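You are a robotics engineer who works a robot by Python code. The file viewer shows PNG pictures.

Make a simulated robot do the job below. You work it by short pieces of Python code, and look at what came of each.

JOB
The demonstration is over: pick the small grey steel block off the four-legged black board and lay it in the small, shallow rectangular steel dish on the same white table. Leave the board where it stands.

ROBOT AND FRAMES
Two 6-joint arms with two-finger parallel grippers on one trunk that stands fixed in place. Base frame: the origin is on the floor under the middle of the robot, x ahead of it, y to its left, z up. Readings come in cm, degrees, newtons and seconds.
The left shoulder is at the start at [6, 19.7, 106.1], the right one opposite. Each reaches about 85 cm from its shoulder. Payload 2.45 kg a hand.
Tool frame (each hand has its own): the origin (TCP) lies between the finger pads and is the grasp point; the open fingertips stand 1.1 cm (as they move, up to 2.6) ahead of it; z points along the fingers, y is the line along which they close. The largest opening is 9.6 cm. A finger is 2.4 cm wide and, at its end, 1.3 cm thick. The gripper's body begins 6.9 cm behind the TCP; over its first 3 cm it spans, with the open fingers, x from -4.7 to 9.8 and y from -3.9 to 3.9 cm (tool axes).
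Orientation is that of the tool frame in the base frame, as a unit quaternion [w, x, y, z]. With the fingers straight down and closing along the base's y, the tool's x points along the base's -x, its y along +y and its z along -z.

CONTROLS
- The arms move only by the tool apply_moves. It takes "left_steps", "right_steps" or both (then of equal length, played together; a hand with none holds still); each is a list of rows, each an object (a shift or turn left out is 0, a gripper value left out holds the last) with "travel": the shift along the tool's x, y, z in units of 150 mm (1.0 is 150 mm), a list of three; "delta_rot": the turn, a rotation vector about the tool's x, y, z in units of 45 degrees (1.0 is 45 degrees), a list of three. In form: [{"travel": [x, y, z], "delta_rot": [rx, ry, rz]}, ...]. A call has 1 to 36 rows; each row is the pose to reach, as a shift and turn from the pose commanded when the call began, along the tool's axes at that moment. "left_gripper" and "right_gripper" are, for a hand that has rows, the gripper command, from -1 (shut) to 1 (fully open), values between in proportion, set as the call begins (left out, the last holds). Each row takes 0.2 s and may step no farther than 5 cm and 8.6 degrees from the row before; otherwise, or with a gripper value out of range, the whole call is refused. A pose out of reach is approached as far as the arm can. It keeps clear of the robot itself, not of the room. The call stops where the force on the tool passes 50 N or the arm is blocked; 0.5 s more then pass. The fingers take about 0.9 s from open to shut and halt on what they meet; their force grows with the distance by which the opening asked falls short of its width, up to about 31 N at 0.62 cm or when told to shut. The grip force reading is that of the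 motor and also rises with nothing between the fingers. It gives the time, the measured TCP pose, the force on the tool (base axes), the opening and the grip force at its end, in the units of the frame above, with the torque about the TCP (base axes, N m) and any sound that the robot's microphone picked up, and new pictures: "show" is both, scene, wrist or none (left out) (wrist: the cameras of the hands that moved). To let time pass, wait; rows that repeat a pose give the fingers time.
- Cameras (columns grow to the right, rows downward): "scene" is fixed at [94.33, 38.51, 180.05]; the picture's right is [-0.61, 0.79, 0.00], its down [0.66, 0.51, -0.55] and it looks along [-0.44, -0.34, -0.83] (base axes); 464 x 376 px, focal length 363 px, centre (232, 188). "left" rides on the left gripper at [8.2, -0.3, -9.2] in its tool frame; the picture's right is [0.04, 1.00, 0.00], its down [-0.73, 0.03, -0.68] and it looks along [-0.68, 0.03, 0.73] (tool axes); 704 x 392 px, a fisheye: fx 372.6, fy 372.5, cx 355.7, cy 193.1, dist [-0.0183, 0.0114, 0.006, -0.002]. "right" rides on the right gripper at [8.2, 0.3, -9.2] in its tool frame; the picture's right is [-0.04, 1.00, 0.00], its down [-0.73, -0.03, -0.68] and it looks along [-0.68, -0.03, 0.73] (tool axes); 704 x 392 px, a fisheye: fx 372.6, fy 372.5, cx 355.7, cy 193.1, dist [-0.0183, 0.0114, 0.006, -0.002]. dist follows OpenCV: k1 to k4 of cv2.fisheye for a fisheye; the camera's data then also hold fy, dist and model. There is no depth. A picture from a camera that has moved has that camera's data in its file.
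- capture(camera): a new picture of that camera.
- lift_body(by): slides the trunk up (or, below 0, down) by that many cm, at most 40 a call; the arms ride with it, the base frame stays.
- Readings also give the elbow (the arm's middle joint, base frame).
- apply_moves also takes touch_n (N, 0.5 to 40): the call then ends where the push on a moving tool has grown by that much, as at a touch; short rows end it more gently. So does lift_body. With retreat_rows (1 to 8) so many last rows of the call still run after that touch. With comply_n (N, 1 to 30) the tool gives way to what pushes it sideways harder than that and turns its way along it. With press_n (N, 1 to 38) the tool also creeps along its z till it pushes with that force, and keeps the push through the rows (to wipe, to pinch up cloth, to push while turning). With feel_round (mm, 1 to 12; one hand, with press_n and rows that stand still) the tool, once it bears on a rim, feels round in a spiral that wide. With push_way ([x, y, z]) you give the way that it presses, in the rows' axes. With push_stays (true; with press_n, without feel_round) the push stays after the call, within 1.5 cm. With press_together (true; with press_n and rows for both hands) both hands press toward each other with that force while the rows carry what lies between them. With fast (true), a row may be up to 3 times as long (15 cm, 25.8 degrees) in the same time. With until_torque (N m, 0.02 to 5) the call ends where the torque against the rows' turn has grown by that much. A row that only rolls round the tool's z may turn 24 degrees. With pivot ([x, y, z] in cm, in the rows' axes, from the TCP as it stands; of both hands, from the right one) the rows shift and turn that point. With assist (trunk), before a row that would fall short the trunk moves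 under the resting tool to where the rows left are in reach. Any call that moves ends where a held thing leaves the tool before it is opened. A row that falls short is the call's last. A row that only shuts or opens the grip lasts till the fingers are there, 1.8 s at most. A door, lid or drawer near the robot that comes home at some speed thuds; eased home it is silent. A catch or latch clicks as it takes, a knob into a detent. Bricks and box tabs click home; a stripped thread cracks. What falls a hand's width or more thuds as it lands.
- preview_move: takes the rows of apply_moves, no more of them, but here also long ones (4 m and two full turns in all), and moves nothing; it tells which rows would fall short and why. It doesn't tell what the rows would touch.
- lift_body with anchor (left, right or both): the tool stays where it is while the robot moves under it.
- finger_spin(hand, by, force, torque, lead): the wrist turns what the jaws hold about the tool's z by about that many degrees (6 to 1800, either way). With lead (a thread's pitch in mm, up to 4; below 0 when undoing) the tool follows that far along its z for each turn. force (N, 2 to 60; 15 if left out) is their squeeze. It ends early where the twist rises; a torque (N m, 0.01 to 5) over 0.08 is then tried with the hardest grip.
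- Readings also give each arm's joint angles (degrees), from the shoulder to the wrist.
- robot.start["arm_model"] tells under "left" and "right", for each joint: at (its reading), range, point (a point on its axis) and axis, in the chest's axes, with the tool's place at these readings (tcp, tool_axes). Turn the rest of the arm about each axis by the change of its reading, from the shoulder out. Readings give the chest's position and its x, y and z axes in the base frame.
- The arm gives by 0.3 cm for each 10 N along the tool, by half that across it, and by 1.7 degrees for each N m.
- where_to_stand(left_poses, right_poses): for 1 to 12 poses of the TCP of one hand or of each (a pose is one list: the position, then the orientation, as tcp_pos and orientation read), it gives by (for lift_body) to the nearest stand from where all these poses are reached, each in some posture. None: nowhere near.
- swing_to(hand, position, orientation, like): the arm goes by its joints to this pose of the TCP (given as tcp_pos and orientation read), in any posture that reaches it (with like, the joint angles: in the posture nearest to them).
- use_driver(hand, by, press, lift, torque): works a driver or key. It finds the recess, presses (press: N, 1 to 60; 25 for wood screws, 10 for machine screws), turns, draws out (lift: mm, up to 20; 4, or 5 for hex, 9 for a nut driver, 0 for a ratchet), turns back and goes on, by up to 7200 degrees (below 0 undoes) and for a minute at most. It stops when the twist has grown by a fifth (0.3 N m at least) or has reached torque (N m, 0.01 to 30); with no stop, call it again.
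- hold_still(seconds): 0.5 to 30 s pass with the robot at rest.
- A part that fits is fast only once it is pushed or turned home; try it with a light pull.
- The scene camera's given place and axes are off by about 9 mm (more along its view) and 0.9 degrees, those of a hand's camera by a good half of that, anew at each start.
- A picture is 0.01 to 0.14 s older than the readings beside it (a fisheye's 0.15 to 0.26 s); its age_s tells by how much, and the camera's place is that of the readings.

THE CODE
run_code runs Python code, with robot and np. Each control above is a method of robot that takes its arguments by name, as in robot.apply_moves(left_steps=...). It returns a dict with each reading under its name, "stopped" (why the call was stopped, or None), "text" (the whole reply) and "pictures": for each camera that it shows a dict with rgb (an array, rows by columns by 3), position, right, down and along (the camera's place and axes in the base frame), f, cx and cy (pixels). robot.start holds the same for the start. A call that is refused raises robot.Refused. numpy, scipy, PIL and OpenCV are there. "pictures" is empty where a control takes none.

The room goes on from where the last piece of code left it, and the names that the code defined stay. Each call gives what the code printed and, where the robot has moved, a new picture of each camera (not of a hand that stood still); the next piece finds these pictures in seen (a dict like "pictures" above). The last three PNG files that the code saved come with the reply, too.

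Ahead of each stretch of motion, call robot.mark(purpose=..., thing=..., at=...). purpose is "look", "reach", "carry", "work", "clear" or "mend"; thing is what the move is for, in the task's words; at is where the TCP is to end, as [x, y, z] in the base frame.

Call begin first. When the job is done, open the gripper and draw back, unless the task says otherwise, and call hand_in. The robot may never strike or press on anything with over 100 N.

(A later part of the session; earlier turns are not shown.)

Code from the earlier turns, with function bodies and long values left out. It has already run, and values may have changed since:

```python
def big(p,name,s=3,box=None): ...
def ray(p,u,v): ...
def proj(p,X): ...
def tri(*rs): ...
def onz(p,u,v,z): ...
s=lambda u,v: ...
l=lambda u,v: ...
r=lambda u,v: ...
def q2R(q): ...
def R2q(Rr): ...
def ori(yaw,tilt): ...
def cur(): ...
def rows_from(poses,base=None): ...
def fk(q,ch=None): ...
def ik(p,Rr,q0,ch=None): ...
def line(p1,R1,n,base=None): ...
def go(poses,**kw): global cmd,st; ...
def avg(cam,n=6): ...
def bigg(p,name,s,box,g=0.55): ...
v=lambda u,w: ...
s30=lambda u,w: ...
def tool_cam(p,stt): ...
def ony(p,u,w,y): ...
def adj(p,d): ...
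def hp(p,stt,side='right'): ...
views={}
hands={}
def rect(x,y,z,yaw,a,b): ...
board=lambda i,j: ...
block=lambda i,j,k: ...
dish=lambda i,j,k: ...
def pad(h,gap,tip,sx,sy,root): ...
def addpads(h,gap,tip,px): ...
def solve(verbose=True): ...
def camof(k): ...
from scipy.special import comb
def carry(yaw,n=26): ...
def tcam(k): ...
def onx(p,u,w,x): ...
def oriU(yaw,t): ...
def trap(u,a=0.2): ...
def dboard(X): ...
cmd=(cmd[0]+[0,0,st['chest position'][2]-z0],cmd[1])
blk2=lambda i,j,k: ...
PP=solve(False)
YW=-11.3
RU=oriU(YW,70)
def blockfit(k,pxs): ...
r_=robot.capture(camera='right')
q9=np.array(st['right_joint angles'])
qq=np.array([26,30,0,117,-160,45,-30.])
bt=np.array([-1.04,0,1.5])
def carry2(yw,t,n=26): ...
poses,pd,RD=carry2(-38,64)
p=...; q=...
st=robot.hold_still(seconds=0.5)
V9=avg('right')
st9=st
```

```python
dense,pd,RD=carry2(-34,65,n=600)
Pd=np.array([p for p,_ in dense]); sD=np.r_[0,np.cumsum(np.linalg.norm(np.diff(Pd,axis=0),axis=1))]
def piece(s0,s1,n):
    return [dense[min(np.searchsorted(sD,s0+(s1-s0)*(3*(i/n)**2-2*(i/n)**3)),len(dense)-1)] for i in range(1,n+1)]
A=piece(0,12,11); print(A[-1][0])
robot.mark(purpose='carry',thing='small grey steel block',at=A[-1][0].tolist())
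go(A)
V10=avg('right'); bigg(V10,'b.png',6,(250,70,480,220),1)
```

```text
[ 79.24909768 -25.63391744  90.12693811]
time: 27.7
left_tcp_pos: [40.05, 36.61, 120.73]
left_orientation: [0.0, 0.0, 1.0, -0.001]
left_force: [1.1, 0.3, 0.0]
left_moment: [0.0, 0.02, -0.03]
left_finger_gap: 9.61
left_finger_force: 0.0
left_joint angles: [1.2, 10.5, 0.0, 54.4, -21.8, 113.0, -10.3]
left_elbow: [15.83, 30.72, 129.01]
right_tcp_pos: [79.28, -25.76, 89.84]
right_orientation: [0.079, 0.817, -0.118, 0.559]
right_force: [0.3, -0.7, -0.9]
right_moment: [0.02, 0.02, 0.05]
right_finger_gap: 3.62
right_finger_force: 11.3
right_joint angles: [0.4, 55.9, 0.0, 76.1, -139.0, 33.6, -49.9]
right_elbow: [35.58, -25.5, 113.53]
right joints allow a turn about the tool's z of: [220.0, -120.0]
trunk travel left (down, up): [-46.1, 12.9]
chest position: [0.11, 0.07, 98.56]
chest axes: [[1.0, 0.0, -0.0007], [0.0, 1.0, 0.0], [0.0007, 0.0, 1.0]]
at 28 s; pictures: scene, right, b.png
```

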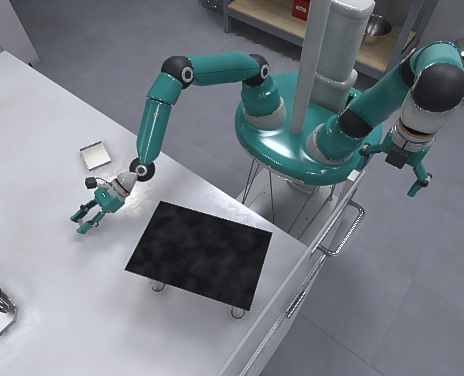

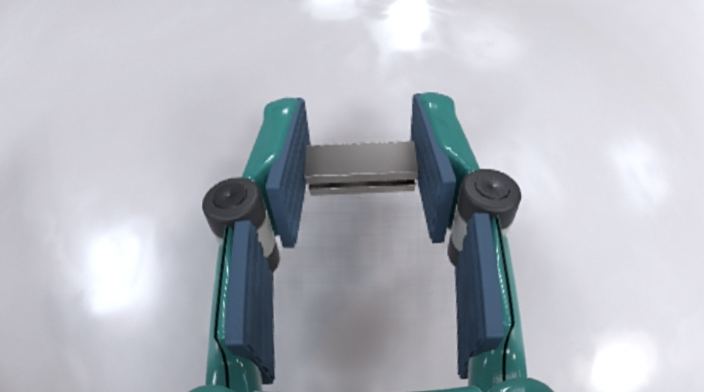

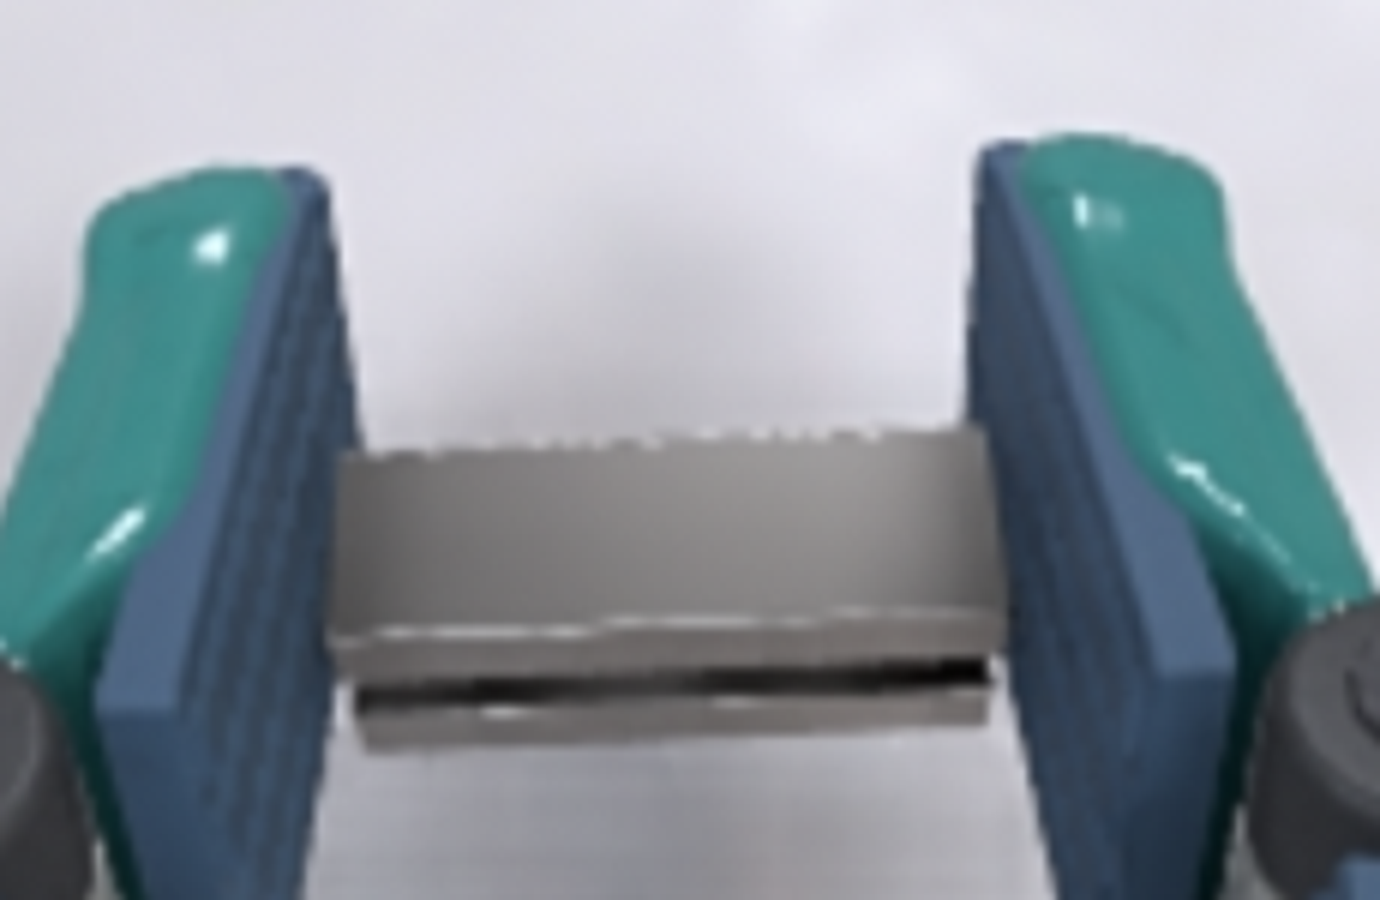

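```python
B_=[(p+[0,0,0.4*min(1,(i+1)/4)],Rr) for i,(p,Rr) in enumerate(piece(12,sD[-1],16))]
robot.mark(purpose='carry',thing='small grey steel block',at=B_[-1][0].tolist())
go(B_)
V11=avg('right'); S11=avg('scene'); st11=st
views['R11'],hands['R11']=hp(V11,st11); print(hands['R11'][0],cmd[0])
for ijk in [(1,-1,1),(1,1,1),(-1,-1,1),(-1,1,1),(0,0,0)]: print(ijk,(2*proj(camof('R11'),dish(*ijk)(PP))).round(0))
big(V11,'a.png',2); bigg(S11,'b.png',8,(60,80,180,190),0.8)
```

```text
time: 31.3
left_tcp_pos: [40.02, 36.6, 120.74]
left_orientation: [0.0, 0.0, 1.0, -0.001]
left_force: [-0.1, 1.0, 0.1]
left_moment: [-0.01, 0.03, -0.02]
left_finger_gap: 9.61
left_finger_force: 0.0
left_joint angles: [1.2, 10.5, 0.0, 54.5, -21.8, 113.0, -10.3]
left_elbow: [15.83, 30.72, 129.01]
right_tcp_pos: [59.2, -44.94, 89.86]
right_orientation: [0.157, 0.807, -0.246, 0.513]
right_force: [0.3, -1.2, -1.2]
right_moment: [-0.01, -0.03, 0.04]
right_finger_gap: 3.62
right_finger_force: 12.1
right_joint angles: [19.5, 30.1, 0.0, 115.9, -152.2, 45.7, -32.5]
right_elbow: [24.7, -35.23, 122.06]
right joints allow a turn about the tool's z of: [200.0, -140.0]
trunk travel left (down, up): [-46.1, 12.9]
chest position: [0.09, 0.07, 98.56]
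chest axes: [[1.0, 0.0, -0.0005], [0.0, 1.0, 0.0], [0.0005, 0.0, 1.0]]
[ 59.14891356 -44.95033538  89.93090497] [ 59.23999284 -44.84075833  90.00256736]
(1, -1, 1) [892. 208.]
(1, 1, 1) [467. 303.]
(-1, -1, 1) [1013.  527.]
(-1, 1, 1) [516. 652.]
(0, 0, 0) [724. 419.]
at 31 s; pictures: scene, right, a.png, b.png
```

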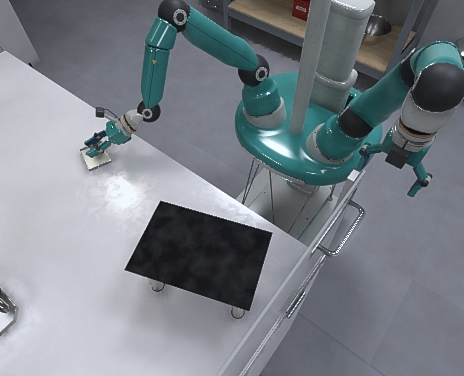

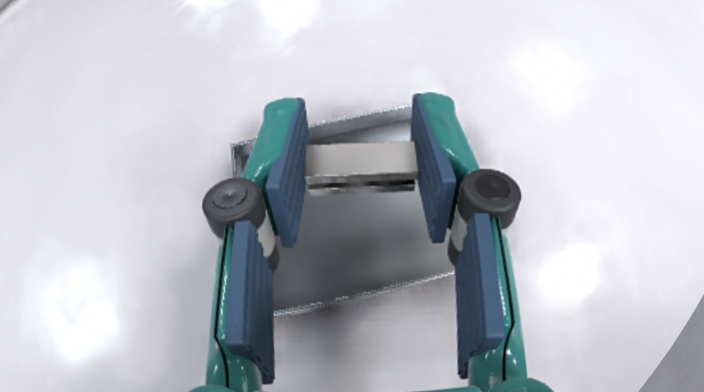

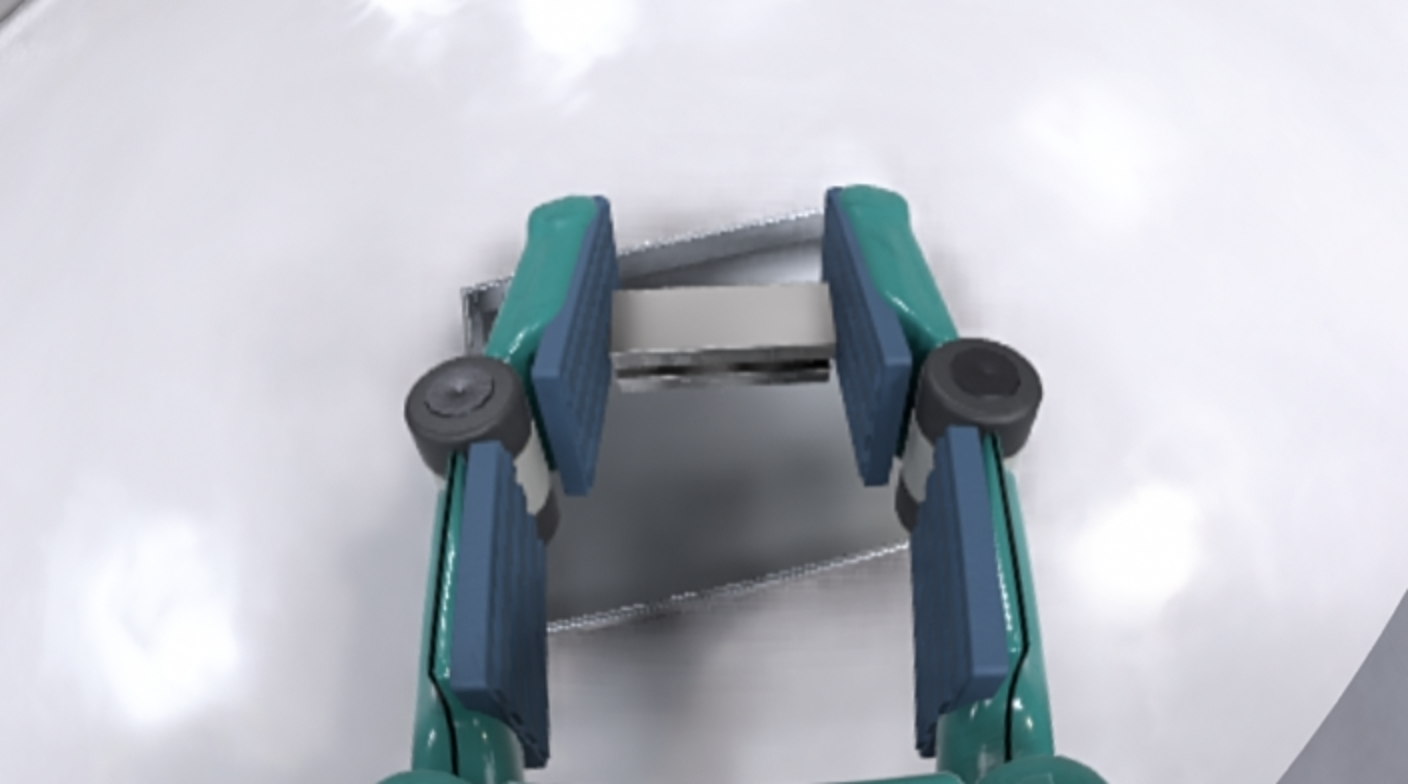

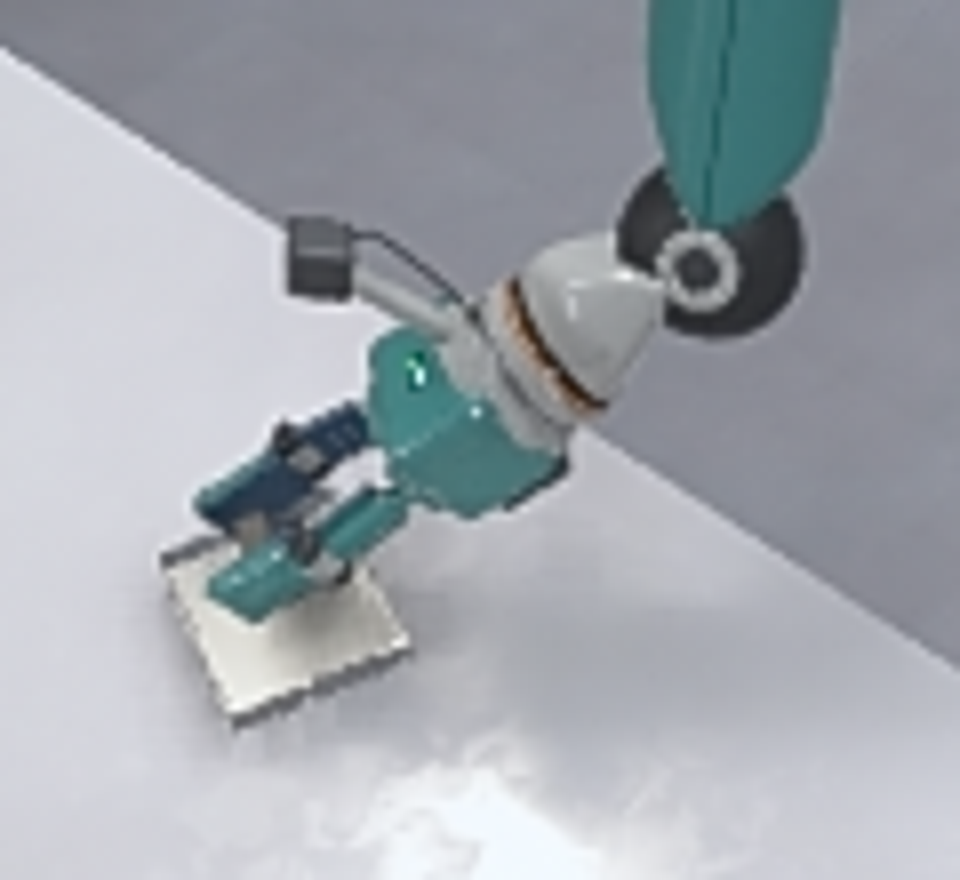

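```python
end=np.array([cmd[0][0]+0.1,cmd[0][1],86.9])
robot.mark(purpose='carry',thing='small grey steel block',at=[end[0],end[1],87.3])
zs=[89.6,89.1,88.6,88.15,87.85,87.65,87.5,87.35,87.2,87.05,86.9]
go([(np.array([end[0],end[1],z]),RD) for z in zs],touch_n=2.5)
V12=avg('right'); S12=avg('scene'); st12=st
big(V12,'a.png',2); bigg(S12,'b.png',8,(60,80,180,190),0.8)
```

```text
time: 34.0
left_tcp_pos: [40.03, 36.62, 120.72]
left_orientation: [0.0, 0.0, 1.0, -0.001]
left_force: [-0.5, -1.3, -0.1]
left_moment: [-0.04, 0.0, -0.02]
left_finger_gap: 9.61
left_finger_force: 0.1
left_joint angles: [1.2, 10.5, 0.0, 54.5, -21.8, 113.0, -10.3]
left_elbow: [15.83, 30.72, 129.01]
right_tcp_pos: [59.41, -44.9, 87.33]
right_orientation: [0.157, 0.807, -0.245, 0.515]
right_force: [1.1, 0.2, 0.4]
right_moment: [-0.04, -0.05, -0.03]
right_finger_gap: 3.62
right_finger_force: 12.1
right_joint angles: [20.6, 33.8, 0.0, 115.9, -155.3, 48.8, -29.5]
right_elbow: [26.19, -35.83, 120.16]
right joints allow a turn about the tool's z of: [200.0, -140.0]
trunk travel left (down, up): [-46.2, 12.8]
chest position: [0.1, 0.08, 98.56]
chest axes: [[1.0, 0.0, -0.0006], [0.0, 1.0, -0.0001], [0.0006, 0.0001, 1.0]]
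stopped in row 11 (right hand): the force on the tool changed by as much as was asked; the commanded pose now lies on the row's line, as far along as the tool got
at 34 s; pictures: scene, right, a.png, b.png
```

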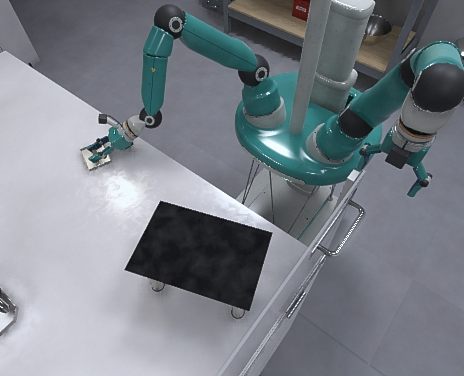

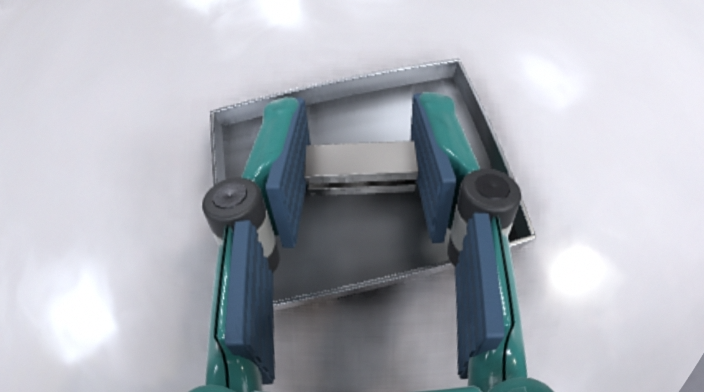

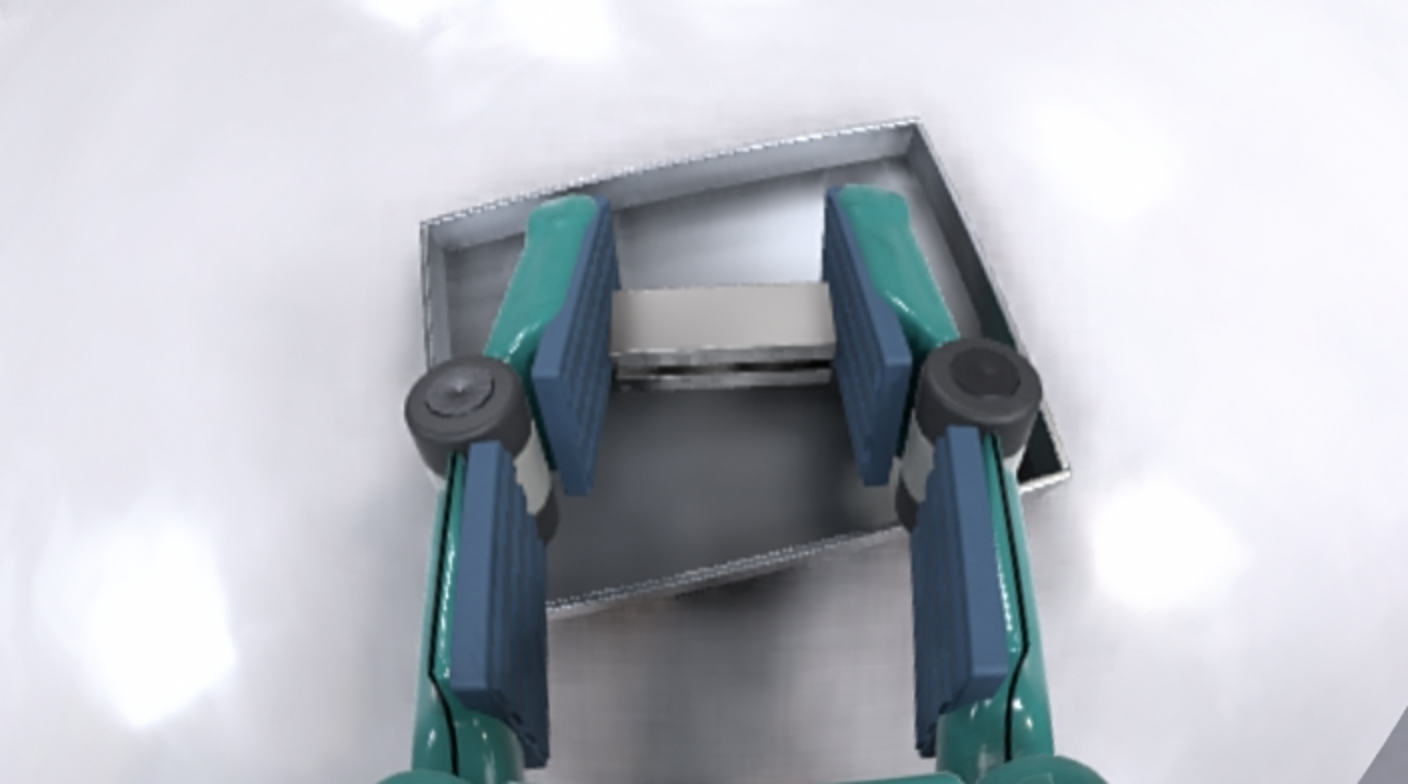

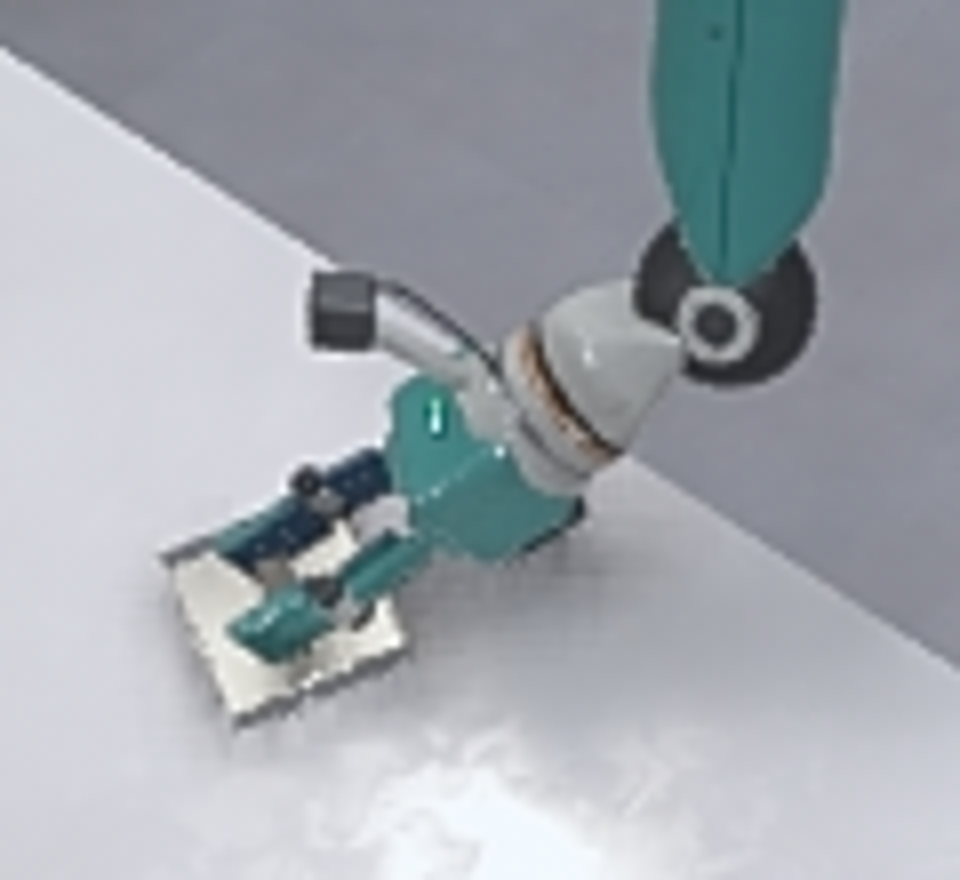

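```python
p0=cmd[0].copy(); R0=cmd[1]; up=p0+[-3,2,14]
robot.mark(purpose='clear',thing='small grey steel block',at=up.tolist())
st=robot.apply_moves(right_steps=rows_from([(p0,R0)]*2,cmd),right_gripper=0.0); print(st['right_finger_gap'],st['right_force'],st['stopped'])
if st['right_finger_gap']>4.3:
    ps=[]
    for i in range(1,11):
        u=i/10; e=3*u*u-2*u**3; ps.append((p0+np.array([-3*e*e,2*e*e,14*e]),R0))
    go(ps)
V13=avg('right'); S13=avg('scene')
big(V13,'a.png',2); big(S13,'b.png',3); bigg(S13,'c.png',12,(65,125,130,185),1)
```

```text
4.81 [-0.7, 0.1, 0.2] None
time: 37.1
left_tcp_pos: [40.01, 36.61, 120.74]
left_orientation: [0.0, 0.0, 1.0, -0.001]
left_force: [-0.4, 0.9, 0.2]
left_moment: [0.0, 0.0, -0.03]
left_finger_gap: 9.61
left_finger_force: 0.0
left_joint angles: [1.2, 10.5, 0.0, 54.5, -21.8, 113.0, -10.3]
left_elbow: [15.83, 30.72, 129.01]
right_tcp_pos: [56.41, -42.7, 101.43]
right_orientation: [0.156, 0.807, -0.245, 0.514]
right_force: [0.0, -0.2, -0.9]
right_moment: [0.0, -0.03, 0.0]
right_finger_gap: 4.81
right_finger_force: 0.0
right_joint angles: [11.7, 12.5, 0.0, 119.4, -131.9, 37.6, -51.7]
right_elbow: [16.53, -32.65, 128.04]
right joints allow a turn about the tool's z of: [220.0, -120.0]
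trunk travel left (down, up): [-46.2, 12.8]
chest position: [0.08, 0.07, 98.56]
chest axes: [[1.0, 0.0, -0.0004], [0.0, 1.0, 0.0], [0.0004, 0.0, 1.0]]
at 37 s; pictures: scene, right, a.png, b.png, c.png
```

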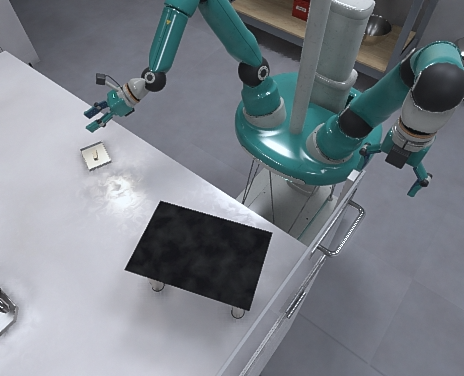

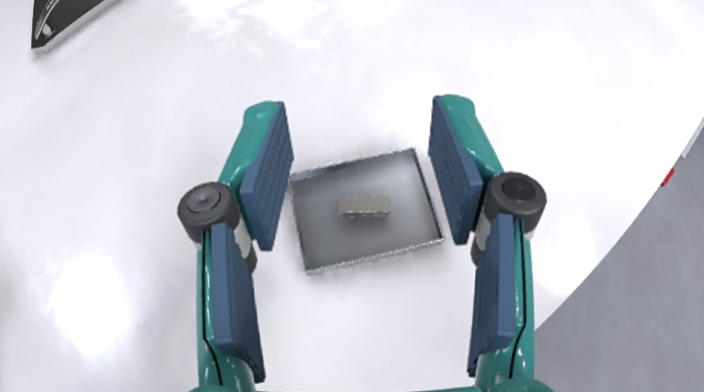

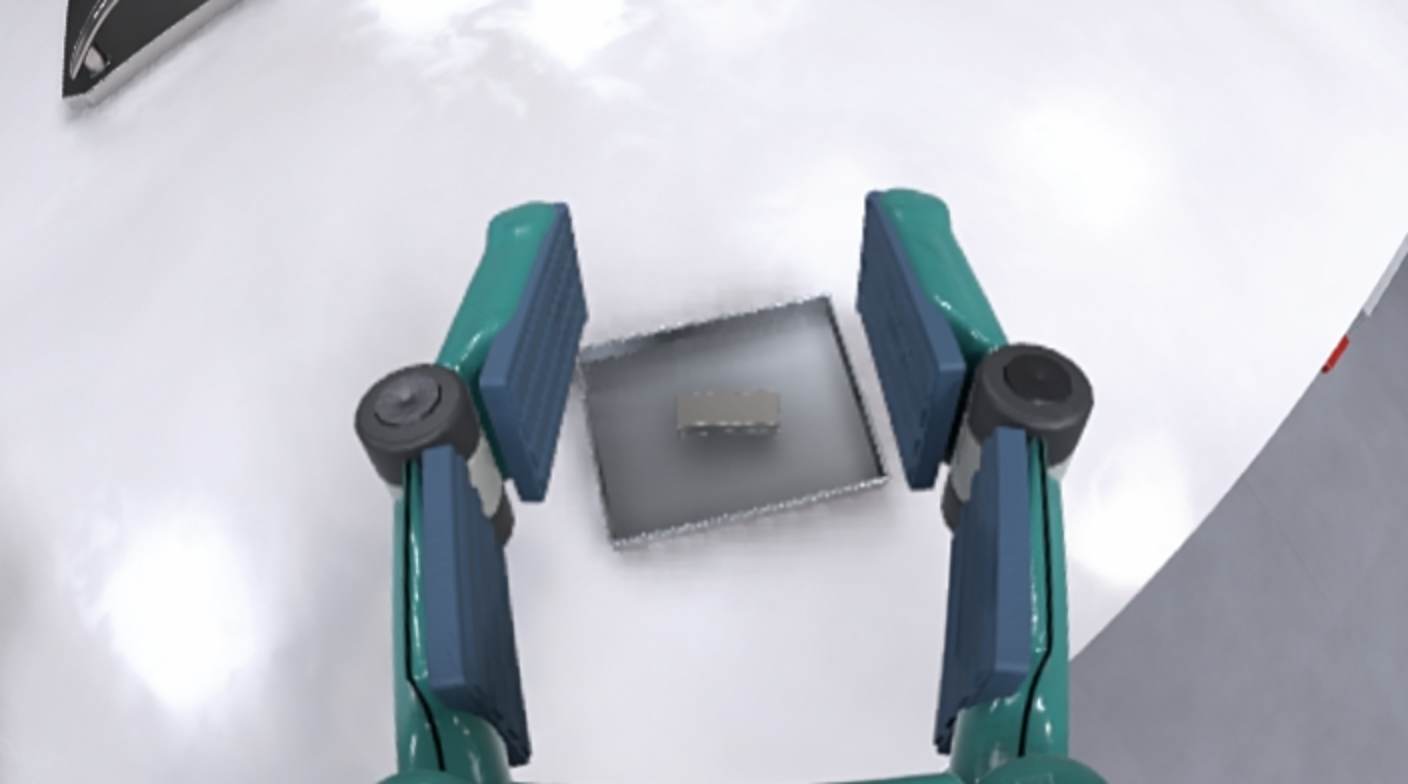

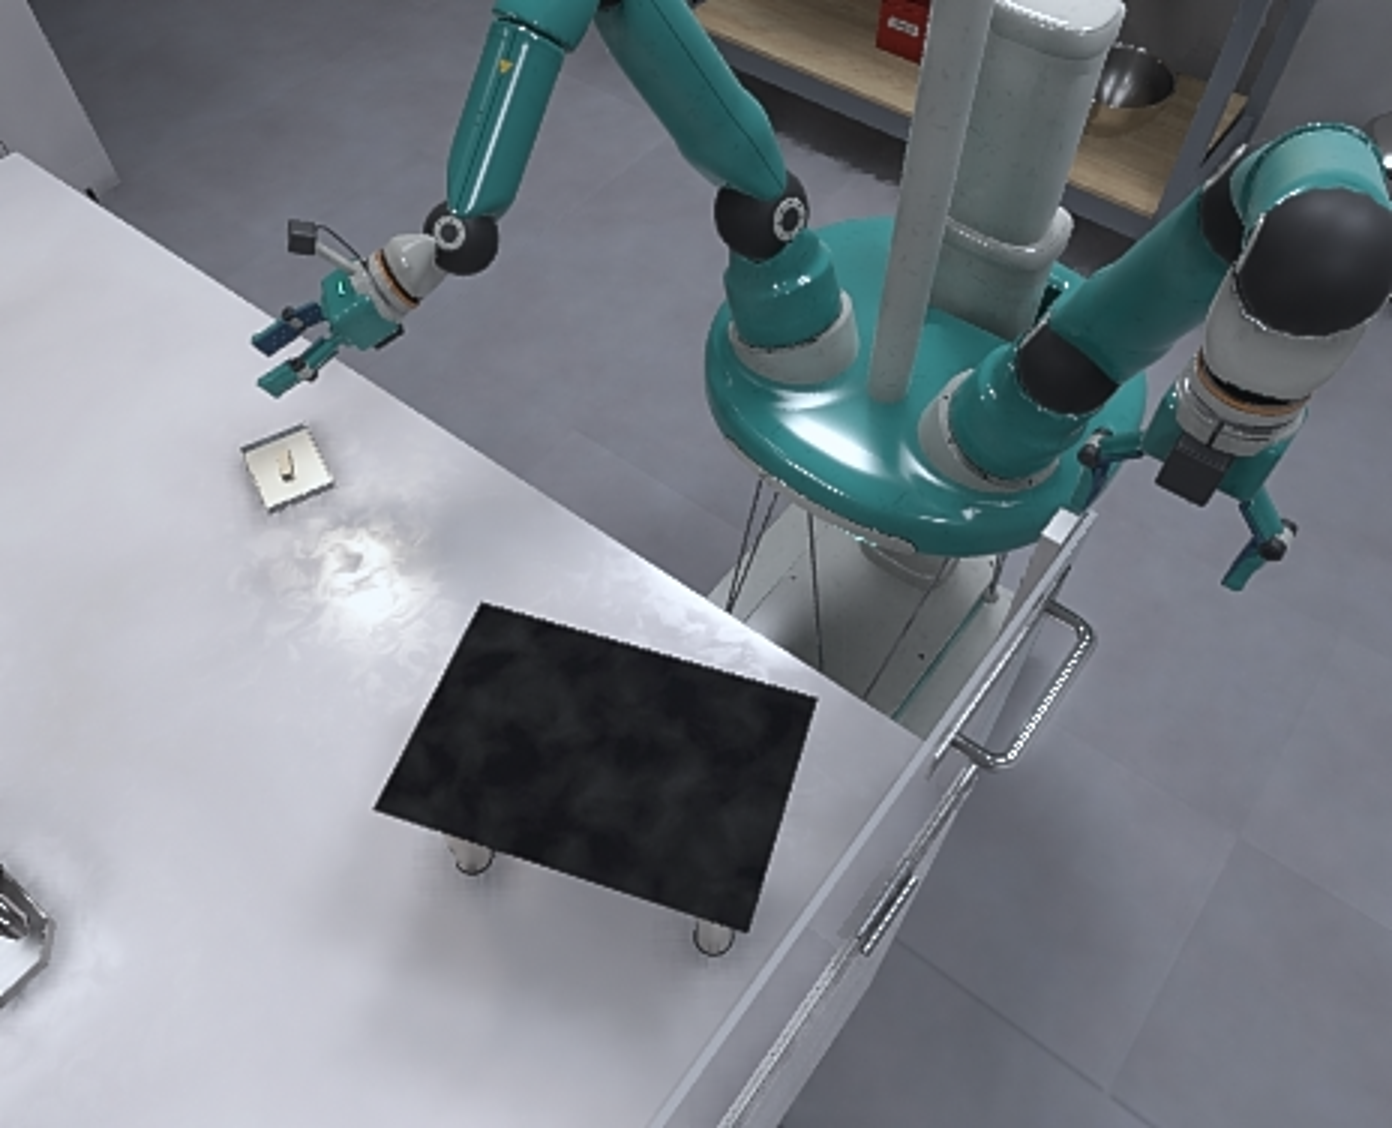

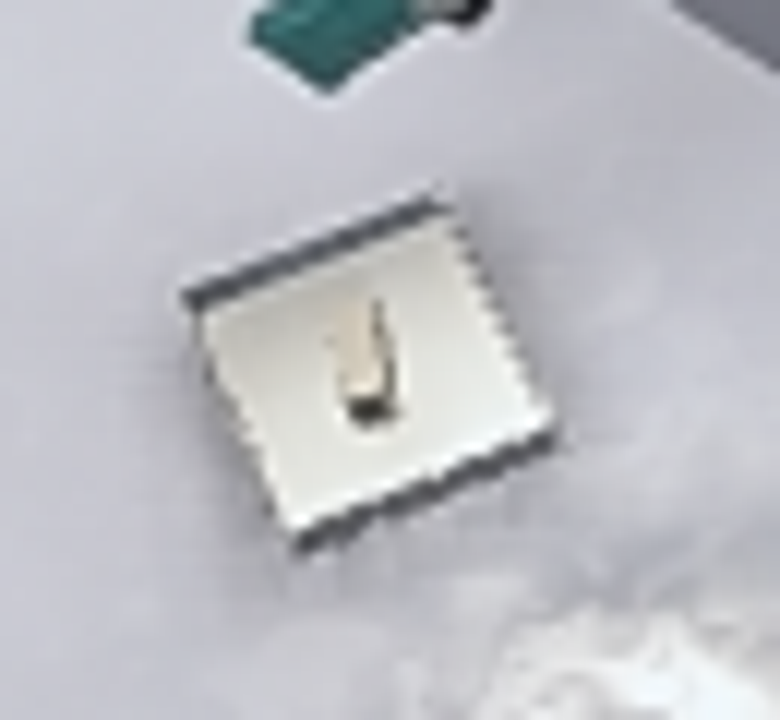

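Request:
hand_in()

```text
Handed in.
```

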